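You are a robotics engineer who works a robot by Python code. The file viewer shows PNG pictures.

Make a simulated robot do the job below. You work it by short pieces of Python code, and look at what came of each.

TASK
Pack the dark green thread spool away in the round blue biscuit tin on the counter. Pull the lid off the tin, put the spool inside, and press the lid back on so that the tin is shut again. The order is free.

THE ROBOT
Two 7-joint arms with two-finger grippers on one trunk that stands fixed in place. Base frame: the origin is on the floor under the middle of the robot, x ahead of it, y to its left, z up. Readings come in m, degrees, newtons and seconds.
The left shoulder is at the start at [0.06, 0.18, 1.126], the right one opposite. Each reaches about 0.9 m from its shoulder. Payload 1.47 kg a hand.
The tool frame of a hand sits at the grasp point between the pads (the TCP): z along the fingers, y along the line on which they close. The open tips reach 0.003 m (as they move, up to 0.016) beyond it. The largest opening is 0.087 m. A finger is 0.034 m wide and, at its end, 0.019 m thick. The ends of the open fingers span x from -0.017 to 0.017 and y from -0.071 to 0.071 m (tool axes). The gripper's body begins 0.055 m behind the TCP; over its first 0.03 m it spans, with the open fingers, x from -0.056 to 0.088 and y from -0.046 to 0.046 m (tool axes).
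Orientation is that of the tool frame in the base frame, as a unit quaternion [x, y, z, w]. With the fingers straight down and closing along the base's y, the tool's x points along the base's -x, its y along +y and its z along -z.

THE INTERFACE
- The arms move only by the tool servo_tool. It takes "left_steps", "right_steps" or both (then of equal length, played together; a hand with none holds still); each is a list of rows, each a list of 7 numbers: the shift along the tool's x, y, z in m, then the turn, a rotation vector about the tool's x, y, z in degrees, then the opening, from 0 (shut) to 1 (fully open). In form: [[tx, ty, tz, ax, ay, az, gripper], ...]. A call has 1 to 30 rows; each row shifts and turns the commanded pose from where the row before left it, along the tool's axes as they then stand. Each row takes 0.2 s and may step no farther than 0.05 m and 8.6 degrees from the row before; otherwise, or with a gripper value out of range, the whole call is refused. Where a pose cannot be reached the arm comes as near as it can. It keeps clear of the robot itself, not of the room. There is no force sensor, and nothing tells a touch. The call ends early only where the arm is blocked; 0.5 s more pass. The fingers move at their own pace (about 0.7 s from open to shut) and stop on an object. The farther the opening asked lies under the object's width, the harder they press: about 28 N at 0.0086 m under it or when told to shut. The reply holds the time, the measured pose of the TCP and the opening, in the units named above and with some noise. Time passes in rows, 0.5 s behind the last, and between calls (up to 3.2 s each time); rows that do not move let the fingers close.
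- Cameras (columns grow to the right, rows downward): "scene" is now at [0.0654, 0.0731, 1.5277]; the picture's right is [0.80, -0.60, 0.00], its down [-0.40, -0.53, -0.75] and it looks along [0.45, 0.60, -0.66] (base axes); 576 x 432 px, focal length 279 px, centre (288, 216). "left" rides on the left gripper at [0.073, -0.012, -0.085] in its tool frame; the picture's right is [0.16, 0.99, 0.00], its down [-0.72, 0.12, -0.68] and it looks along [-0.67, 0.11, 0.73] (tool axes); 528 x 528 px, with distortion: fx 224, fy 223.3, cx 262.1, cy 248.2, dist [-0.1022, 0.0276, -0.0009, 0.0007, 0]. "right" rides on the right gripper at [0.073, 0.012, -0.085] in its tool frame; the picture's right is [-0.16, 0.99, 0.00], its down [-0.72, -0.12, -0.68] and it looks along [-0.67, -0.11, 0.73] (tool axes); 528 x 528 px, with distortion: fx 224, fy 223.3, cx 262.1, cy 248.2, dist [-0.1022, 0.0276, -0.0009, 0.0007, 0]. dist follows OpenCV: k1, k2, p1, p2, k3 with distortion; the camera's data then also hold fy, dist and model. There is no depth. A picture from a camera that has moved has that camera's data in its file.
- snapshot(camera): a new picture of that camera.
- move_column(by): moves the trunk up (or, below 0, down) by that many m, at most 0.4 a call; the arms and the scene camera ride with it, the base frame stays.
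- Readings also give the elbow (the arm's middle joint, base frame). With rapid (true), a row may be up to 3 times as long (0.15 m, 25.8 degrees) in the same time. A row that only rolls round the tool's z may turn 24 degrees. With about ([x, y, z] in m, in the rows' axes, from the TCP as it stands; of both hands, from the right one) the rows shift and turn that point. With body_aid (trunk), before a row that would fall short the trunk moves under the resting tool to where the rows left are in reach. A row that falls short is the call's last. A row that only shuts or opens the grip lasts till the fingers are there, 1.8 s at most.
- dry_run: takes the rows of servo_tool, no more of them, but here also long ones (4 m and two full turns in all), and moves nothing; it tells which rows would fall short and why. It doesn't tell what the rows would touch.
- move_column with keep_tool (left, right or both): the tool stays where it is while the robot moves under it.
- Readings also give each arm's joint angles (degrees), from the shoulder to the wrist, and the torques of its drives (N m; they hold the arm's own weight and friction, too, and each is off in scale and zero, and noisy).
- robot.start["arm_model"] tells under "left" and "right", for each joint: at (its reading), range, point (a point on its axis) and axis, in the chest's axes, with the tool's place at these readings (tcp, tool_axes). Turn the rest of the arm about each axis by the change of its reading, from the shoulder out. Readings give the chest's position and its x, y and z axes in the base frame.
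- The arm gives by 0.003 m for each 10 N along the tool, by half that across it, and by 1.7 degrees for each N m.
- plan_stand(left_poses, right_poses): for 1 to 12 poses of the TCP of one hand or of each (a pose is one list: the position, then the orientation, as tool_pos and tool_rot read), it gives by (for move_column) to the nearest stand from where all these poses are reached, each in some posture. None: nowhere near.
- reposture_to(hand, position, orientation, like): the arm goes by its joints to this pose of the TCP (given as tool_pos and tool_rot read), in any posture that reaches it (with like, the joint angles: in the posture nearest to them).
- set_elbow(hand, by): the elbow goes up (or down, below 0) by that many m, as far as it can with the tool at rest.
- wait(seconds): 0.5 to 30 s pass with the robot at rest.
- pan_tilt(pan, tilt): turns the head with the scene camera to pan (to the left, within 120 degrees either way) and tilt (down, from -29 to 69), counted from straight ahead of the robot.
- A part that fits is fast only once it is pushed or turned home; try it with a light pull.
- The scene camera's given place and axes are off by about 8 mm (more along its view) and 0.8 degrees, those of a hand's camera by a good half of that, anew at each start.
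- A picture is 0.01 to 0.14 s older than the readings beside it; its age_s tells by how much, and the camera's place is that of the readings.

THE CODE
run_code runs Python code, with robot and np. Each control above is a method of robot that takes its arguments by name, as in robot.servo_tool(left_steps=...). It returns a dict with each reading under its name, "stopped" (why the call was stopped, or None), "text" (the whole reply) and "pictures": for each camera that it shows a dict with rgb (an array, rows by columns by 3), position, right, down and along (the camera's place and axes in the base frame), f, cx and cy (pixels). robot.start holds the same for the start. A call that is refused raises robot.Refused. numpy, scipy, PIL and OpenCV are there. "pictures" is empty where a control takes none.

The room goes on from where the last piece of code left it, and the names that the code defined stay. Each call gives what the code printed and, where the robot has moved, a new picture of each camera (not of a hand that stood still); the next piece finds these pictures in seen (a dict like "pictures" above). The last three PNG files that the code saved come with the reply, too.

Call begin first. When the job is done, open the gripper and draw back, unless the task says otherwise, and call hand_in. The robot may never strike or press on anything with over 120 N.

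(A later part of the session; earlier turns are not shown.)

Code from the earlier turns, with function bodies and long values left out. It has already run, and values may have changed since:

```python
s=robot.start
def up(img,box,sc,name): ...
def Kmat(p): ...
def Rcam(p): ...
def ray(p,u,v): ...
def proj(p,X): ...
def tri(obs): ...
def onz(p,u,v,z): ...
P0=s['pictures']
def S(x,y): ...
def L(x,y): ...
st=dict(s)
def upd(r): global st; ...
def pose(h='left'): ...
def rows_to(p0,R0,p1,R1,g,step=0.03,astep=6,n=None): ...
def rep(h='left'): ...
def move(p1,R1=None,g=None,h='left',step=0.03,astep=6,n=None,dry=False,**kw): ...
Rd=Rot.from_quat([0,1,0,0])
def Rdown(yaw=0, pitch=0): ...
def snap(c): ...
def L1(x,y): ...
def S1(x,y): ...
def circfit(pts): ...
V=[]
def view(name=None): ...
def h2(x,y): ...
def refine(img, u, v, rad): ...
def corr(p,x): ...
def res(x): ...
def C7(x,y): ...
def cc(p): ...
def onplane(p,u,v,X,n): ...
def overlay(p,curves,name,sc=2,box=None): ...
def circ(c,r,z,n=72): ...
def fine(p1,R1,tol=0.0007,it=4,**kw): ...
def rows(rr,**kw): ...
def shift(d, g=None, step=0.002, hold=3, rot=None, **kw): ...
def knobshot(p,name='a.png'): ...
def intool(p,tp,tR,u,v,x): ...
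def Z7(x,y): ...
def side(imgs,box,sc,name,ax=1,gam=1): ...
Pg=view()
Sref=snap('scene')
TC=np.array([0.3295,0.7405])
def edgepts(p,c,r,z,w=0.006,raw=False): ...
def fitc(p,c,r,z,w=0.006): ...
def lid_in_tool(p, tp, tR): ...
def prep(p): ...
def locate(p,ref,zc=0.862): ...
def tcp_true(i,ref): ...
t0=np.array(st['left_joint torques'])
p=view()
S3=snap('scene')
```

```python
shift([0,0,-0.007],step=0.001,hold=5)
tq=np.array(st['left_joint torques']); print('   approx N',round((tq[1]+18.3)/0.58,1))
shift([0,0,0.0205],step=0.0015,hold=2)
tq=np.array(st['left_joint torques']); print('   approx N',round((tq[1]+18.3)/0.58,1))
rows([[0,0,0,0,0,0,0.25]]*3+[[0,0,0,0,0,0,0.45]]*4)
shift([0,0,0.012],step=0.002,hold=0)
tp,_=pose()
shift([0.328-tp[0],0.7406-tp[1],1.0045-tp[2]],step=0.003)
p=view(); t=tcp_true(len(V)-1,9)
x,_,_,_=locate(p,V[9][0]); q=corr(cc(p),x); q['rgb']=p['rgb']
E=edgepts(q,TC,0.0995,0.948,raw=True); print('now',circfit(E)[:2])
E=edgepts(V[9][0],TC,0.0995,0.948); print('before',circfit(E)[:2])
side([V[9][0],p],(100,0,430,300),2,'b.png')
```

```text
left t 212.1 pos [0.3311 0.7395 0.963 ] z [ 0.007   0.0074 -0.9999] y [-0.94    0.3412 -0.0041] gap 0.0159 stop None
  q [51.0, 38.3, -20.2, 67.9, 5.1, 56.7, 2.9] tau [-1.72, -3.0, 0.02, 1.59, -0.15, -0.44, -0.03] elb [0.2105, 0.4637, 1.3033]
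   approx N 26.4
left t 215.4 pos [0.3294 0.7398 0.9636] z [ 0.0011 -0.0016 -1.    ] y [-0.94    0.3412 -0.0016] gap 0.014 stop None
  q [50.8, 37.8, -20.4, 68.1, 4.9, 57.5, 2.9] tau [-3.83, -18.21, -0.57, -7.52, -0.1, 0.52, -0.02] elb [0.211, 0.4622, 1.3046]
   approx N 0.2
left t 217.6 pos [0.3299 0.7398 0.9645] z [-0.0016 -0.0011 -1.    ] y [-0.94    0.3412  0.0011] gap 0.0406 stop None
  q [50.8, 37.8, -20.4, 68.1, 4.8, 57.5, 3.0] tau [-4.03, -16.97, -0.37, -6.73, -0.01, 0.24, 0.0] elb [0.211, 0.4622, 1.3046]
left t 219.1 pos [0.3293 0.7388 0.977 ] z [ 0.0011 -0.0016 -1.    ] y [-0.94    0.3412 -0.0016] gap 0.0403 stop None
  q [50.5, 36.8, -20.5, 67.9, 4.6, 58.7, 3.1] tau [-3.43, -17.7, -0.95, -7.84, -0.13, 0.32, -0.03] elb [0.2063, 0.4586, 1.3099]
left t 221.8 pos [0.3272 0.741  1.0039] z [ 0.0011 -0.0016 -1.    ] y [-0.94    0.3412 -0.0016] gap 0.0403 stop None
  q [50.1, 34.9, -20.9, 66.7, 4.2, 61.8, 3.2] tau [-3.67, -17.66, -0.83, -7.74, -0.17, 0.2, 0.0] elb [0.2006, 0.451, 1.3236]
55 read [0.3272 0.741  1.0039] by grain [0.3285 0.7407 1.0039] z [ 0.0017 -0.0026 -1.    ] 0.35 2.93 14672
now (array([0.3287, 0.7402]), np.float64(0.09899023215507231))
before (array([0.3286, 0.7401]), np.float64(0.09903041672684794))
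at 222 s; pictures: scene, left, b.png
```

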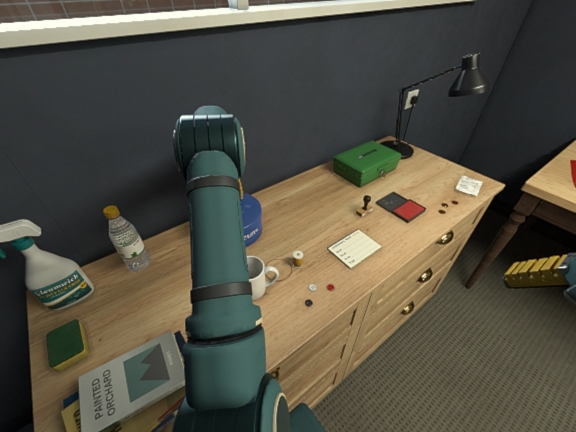

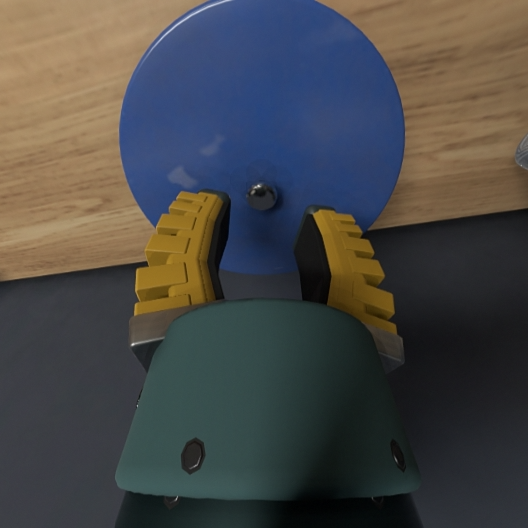

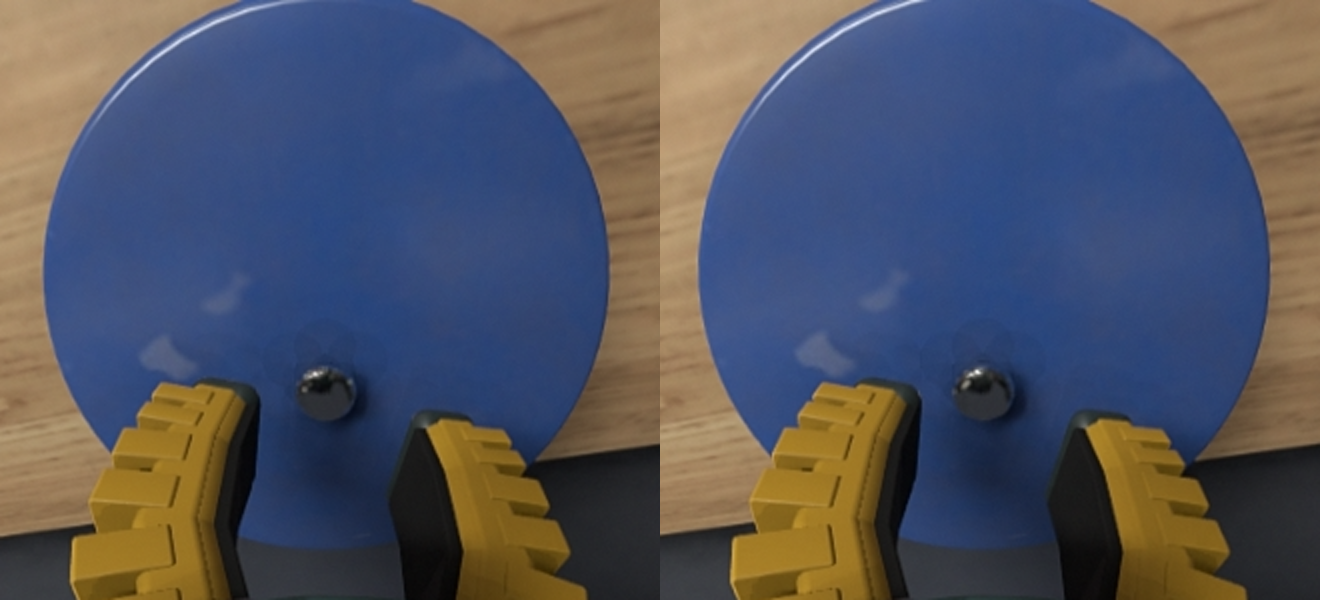

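```python
shift([0,0,0.05],step=0.01,hold=0)
move([0.38,0.60,1.06],Rdown(80,0),g=1.0,step=0.02)
move(V[7][1],V[7][2],step=0.015); p=view()
side([V[7][0],p],(170,70,400,260),4,'a.png',ax=0,gam=.8)
```

```text
left t 223.2 pos [0.3273 0.7414 1.0564] z [ 0.  0. -1.] y [-0.94    0.3412  0.    ] gap 0.0403 stop None
  q [48.9, 31.6, -21.4, 63.8, 3.2, 67.9, 3.7] tau [-3.66, -16.94, -0.74, -8.18, -0.21, 0.31, 0.02] elb [0.1917, 0.4435, 1.3395]
left t 225.2 pos [0.3811 0.5981 1.0588] z [ 0.0018  0.0041 -1.    ] y [-0.9846  0.1748 -0.001 ] gap 0.0868 stop None
  q [28.0, 18.9, -24.9, 91.5, -5.9, 55.5, 32.1] tau [-3.39, -12.88, 0.78, -7.82, -0.1, 0.29, -0.06] elb [0.1864, 0.3737, 1.4121]
left t 227.1 pos [0.3604 0.6196 1.0005] z [ 0.0129  0.572  -0.8201] y [-0.9999  0.0101 -0.0087] gap 0.0868 stop None
  q [-4.2, 30.5, -62.9, 113.8, -47.8, 11.7, 89.2] tau [-4.04, -8.57, -3.68, -6.05, -0.25, 0.2, -0.02] elb [0.2632, 0.3007, 1.4059]
at 227 s; pictures: scene, left, a.png
```

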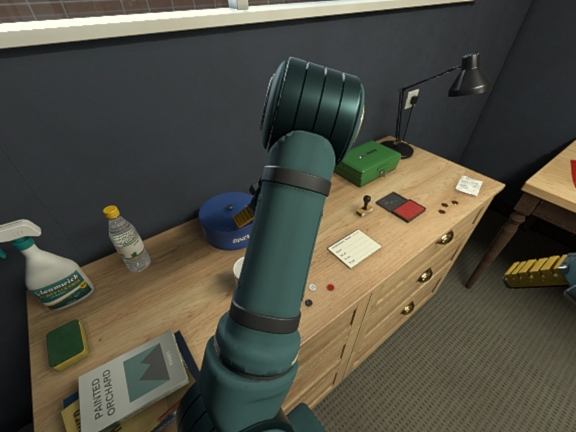

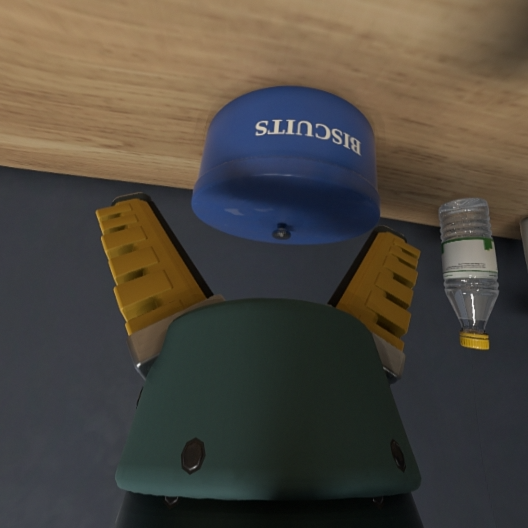

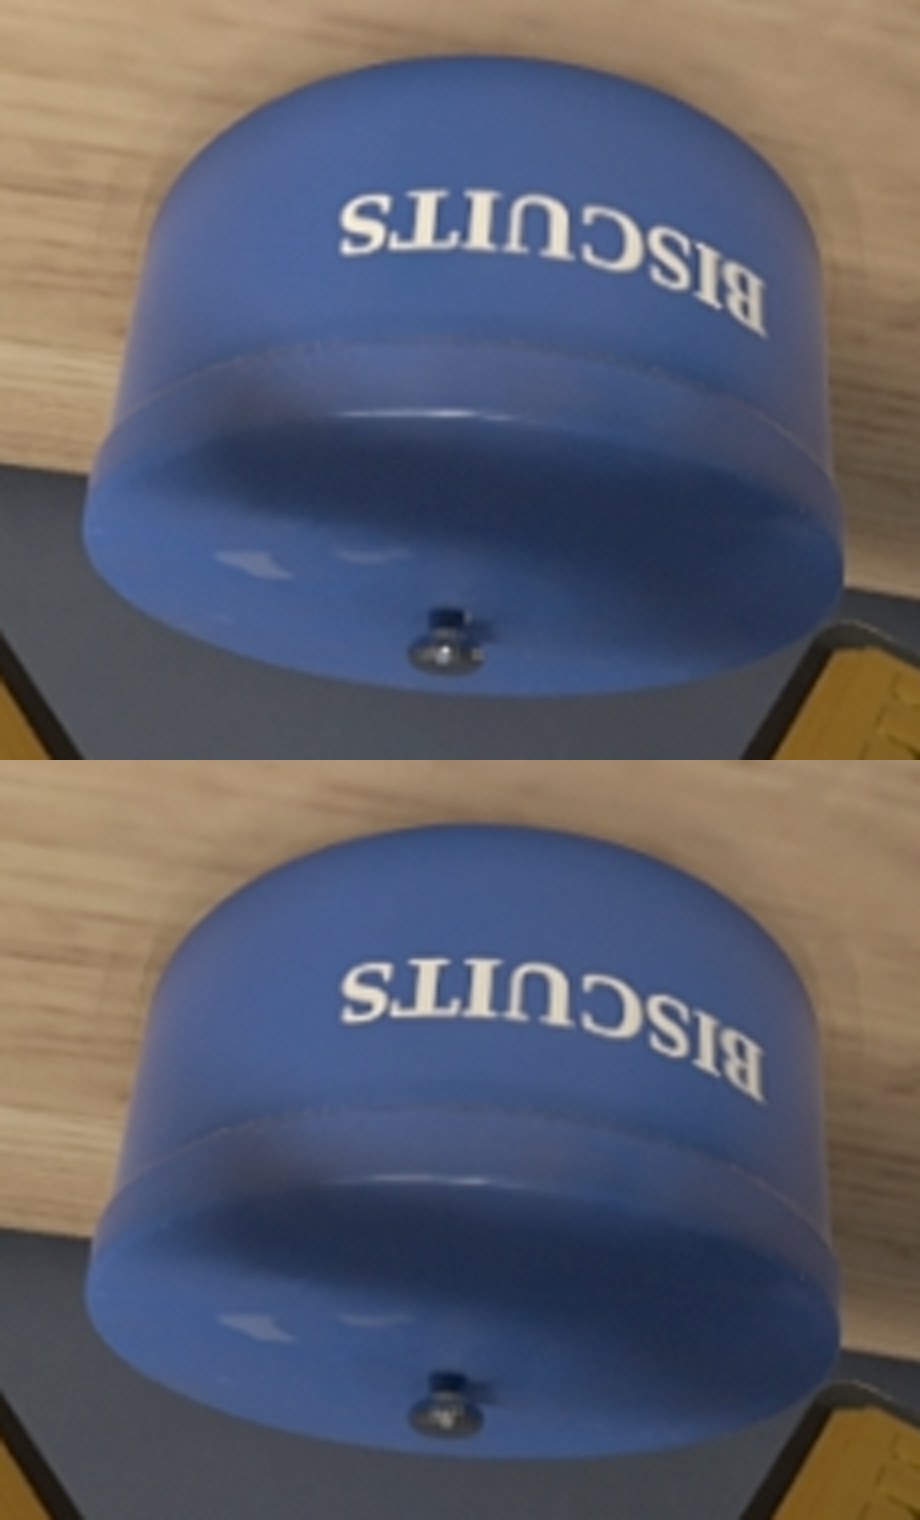

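```python
move([0.38,0.57,1.12],Rdown(70,0),step=0.02)
move(s['left_tool_pos'],Rd,step=0.02)
S4=snap('scene')
side([P0['scene'],S4],(0,120,520,432),2,'a.png',ax=0)
```

```text
left t 229.1 pos [0.3807 0.5715 1.1193] z [-0.0044 -0.0007 -1.    ] y [-0.94    0.3412  0.0039] gap 0.0868 stop None
  q [19.8, 12.4, -28.3, 92.1, -9.0, 62.7, 26.5] tau [-3.55, -10.97, 1.04, -7.9, -0.19, 0.29, 0.04] elb [0.1586, 0.3466, 1.4325]
left t 231.9 pos [0.4462 0.4639 1.2   ] z [-0.002  0.002 -1.   ] y [0.    1.    0.002] gap 0.0868 stop None
  q [11.2, 8.1, -15.0, 89.8, -16.7, 74.1, -22.5] tau [-3.96, -10.51, 3.15, -8.18, -0.17, 0.32, -0.03] elb [0.145, 0.3236, 1.4489]
at 232 s; pictures: scene, left, a.png
```

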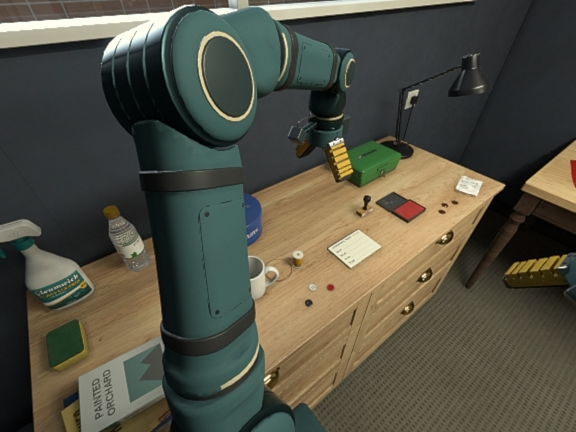

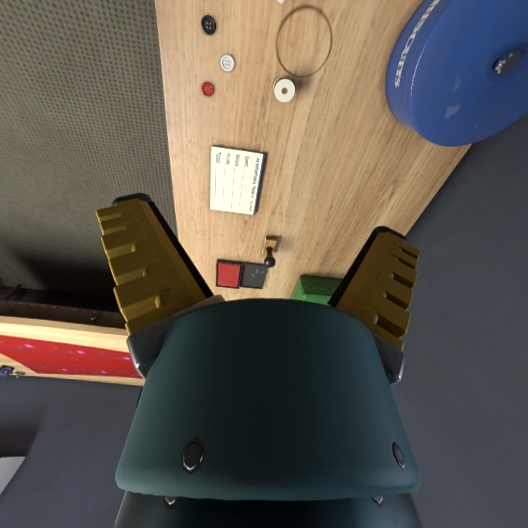

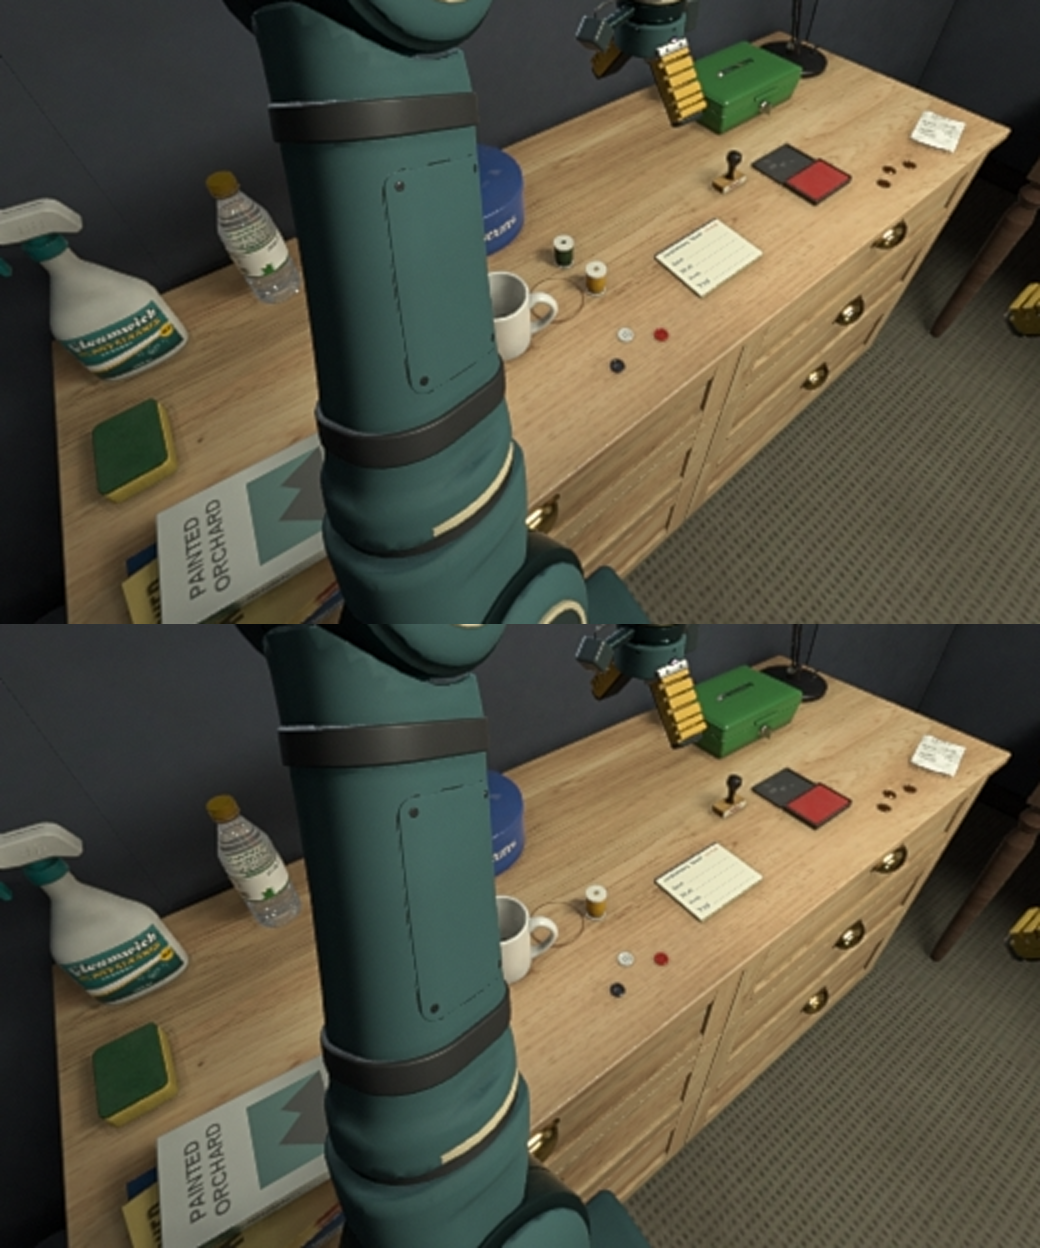

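Request:
hand_in()

```text
Handed in.
```

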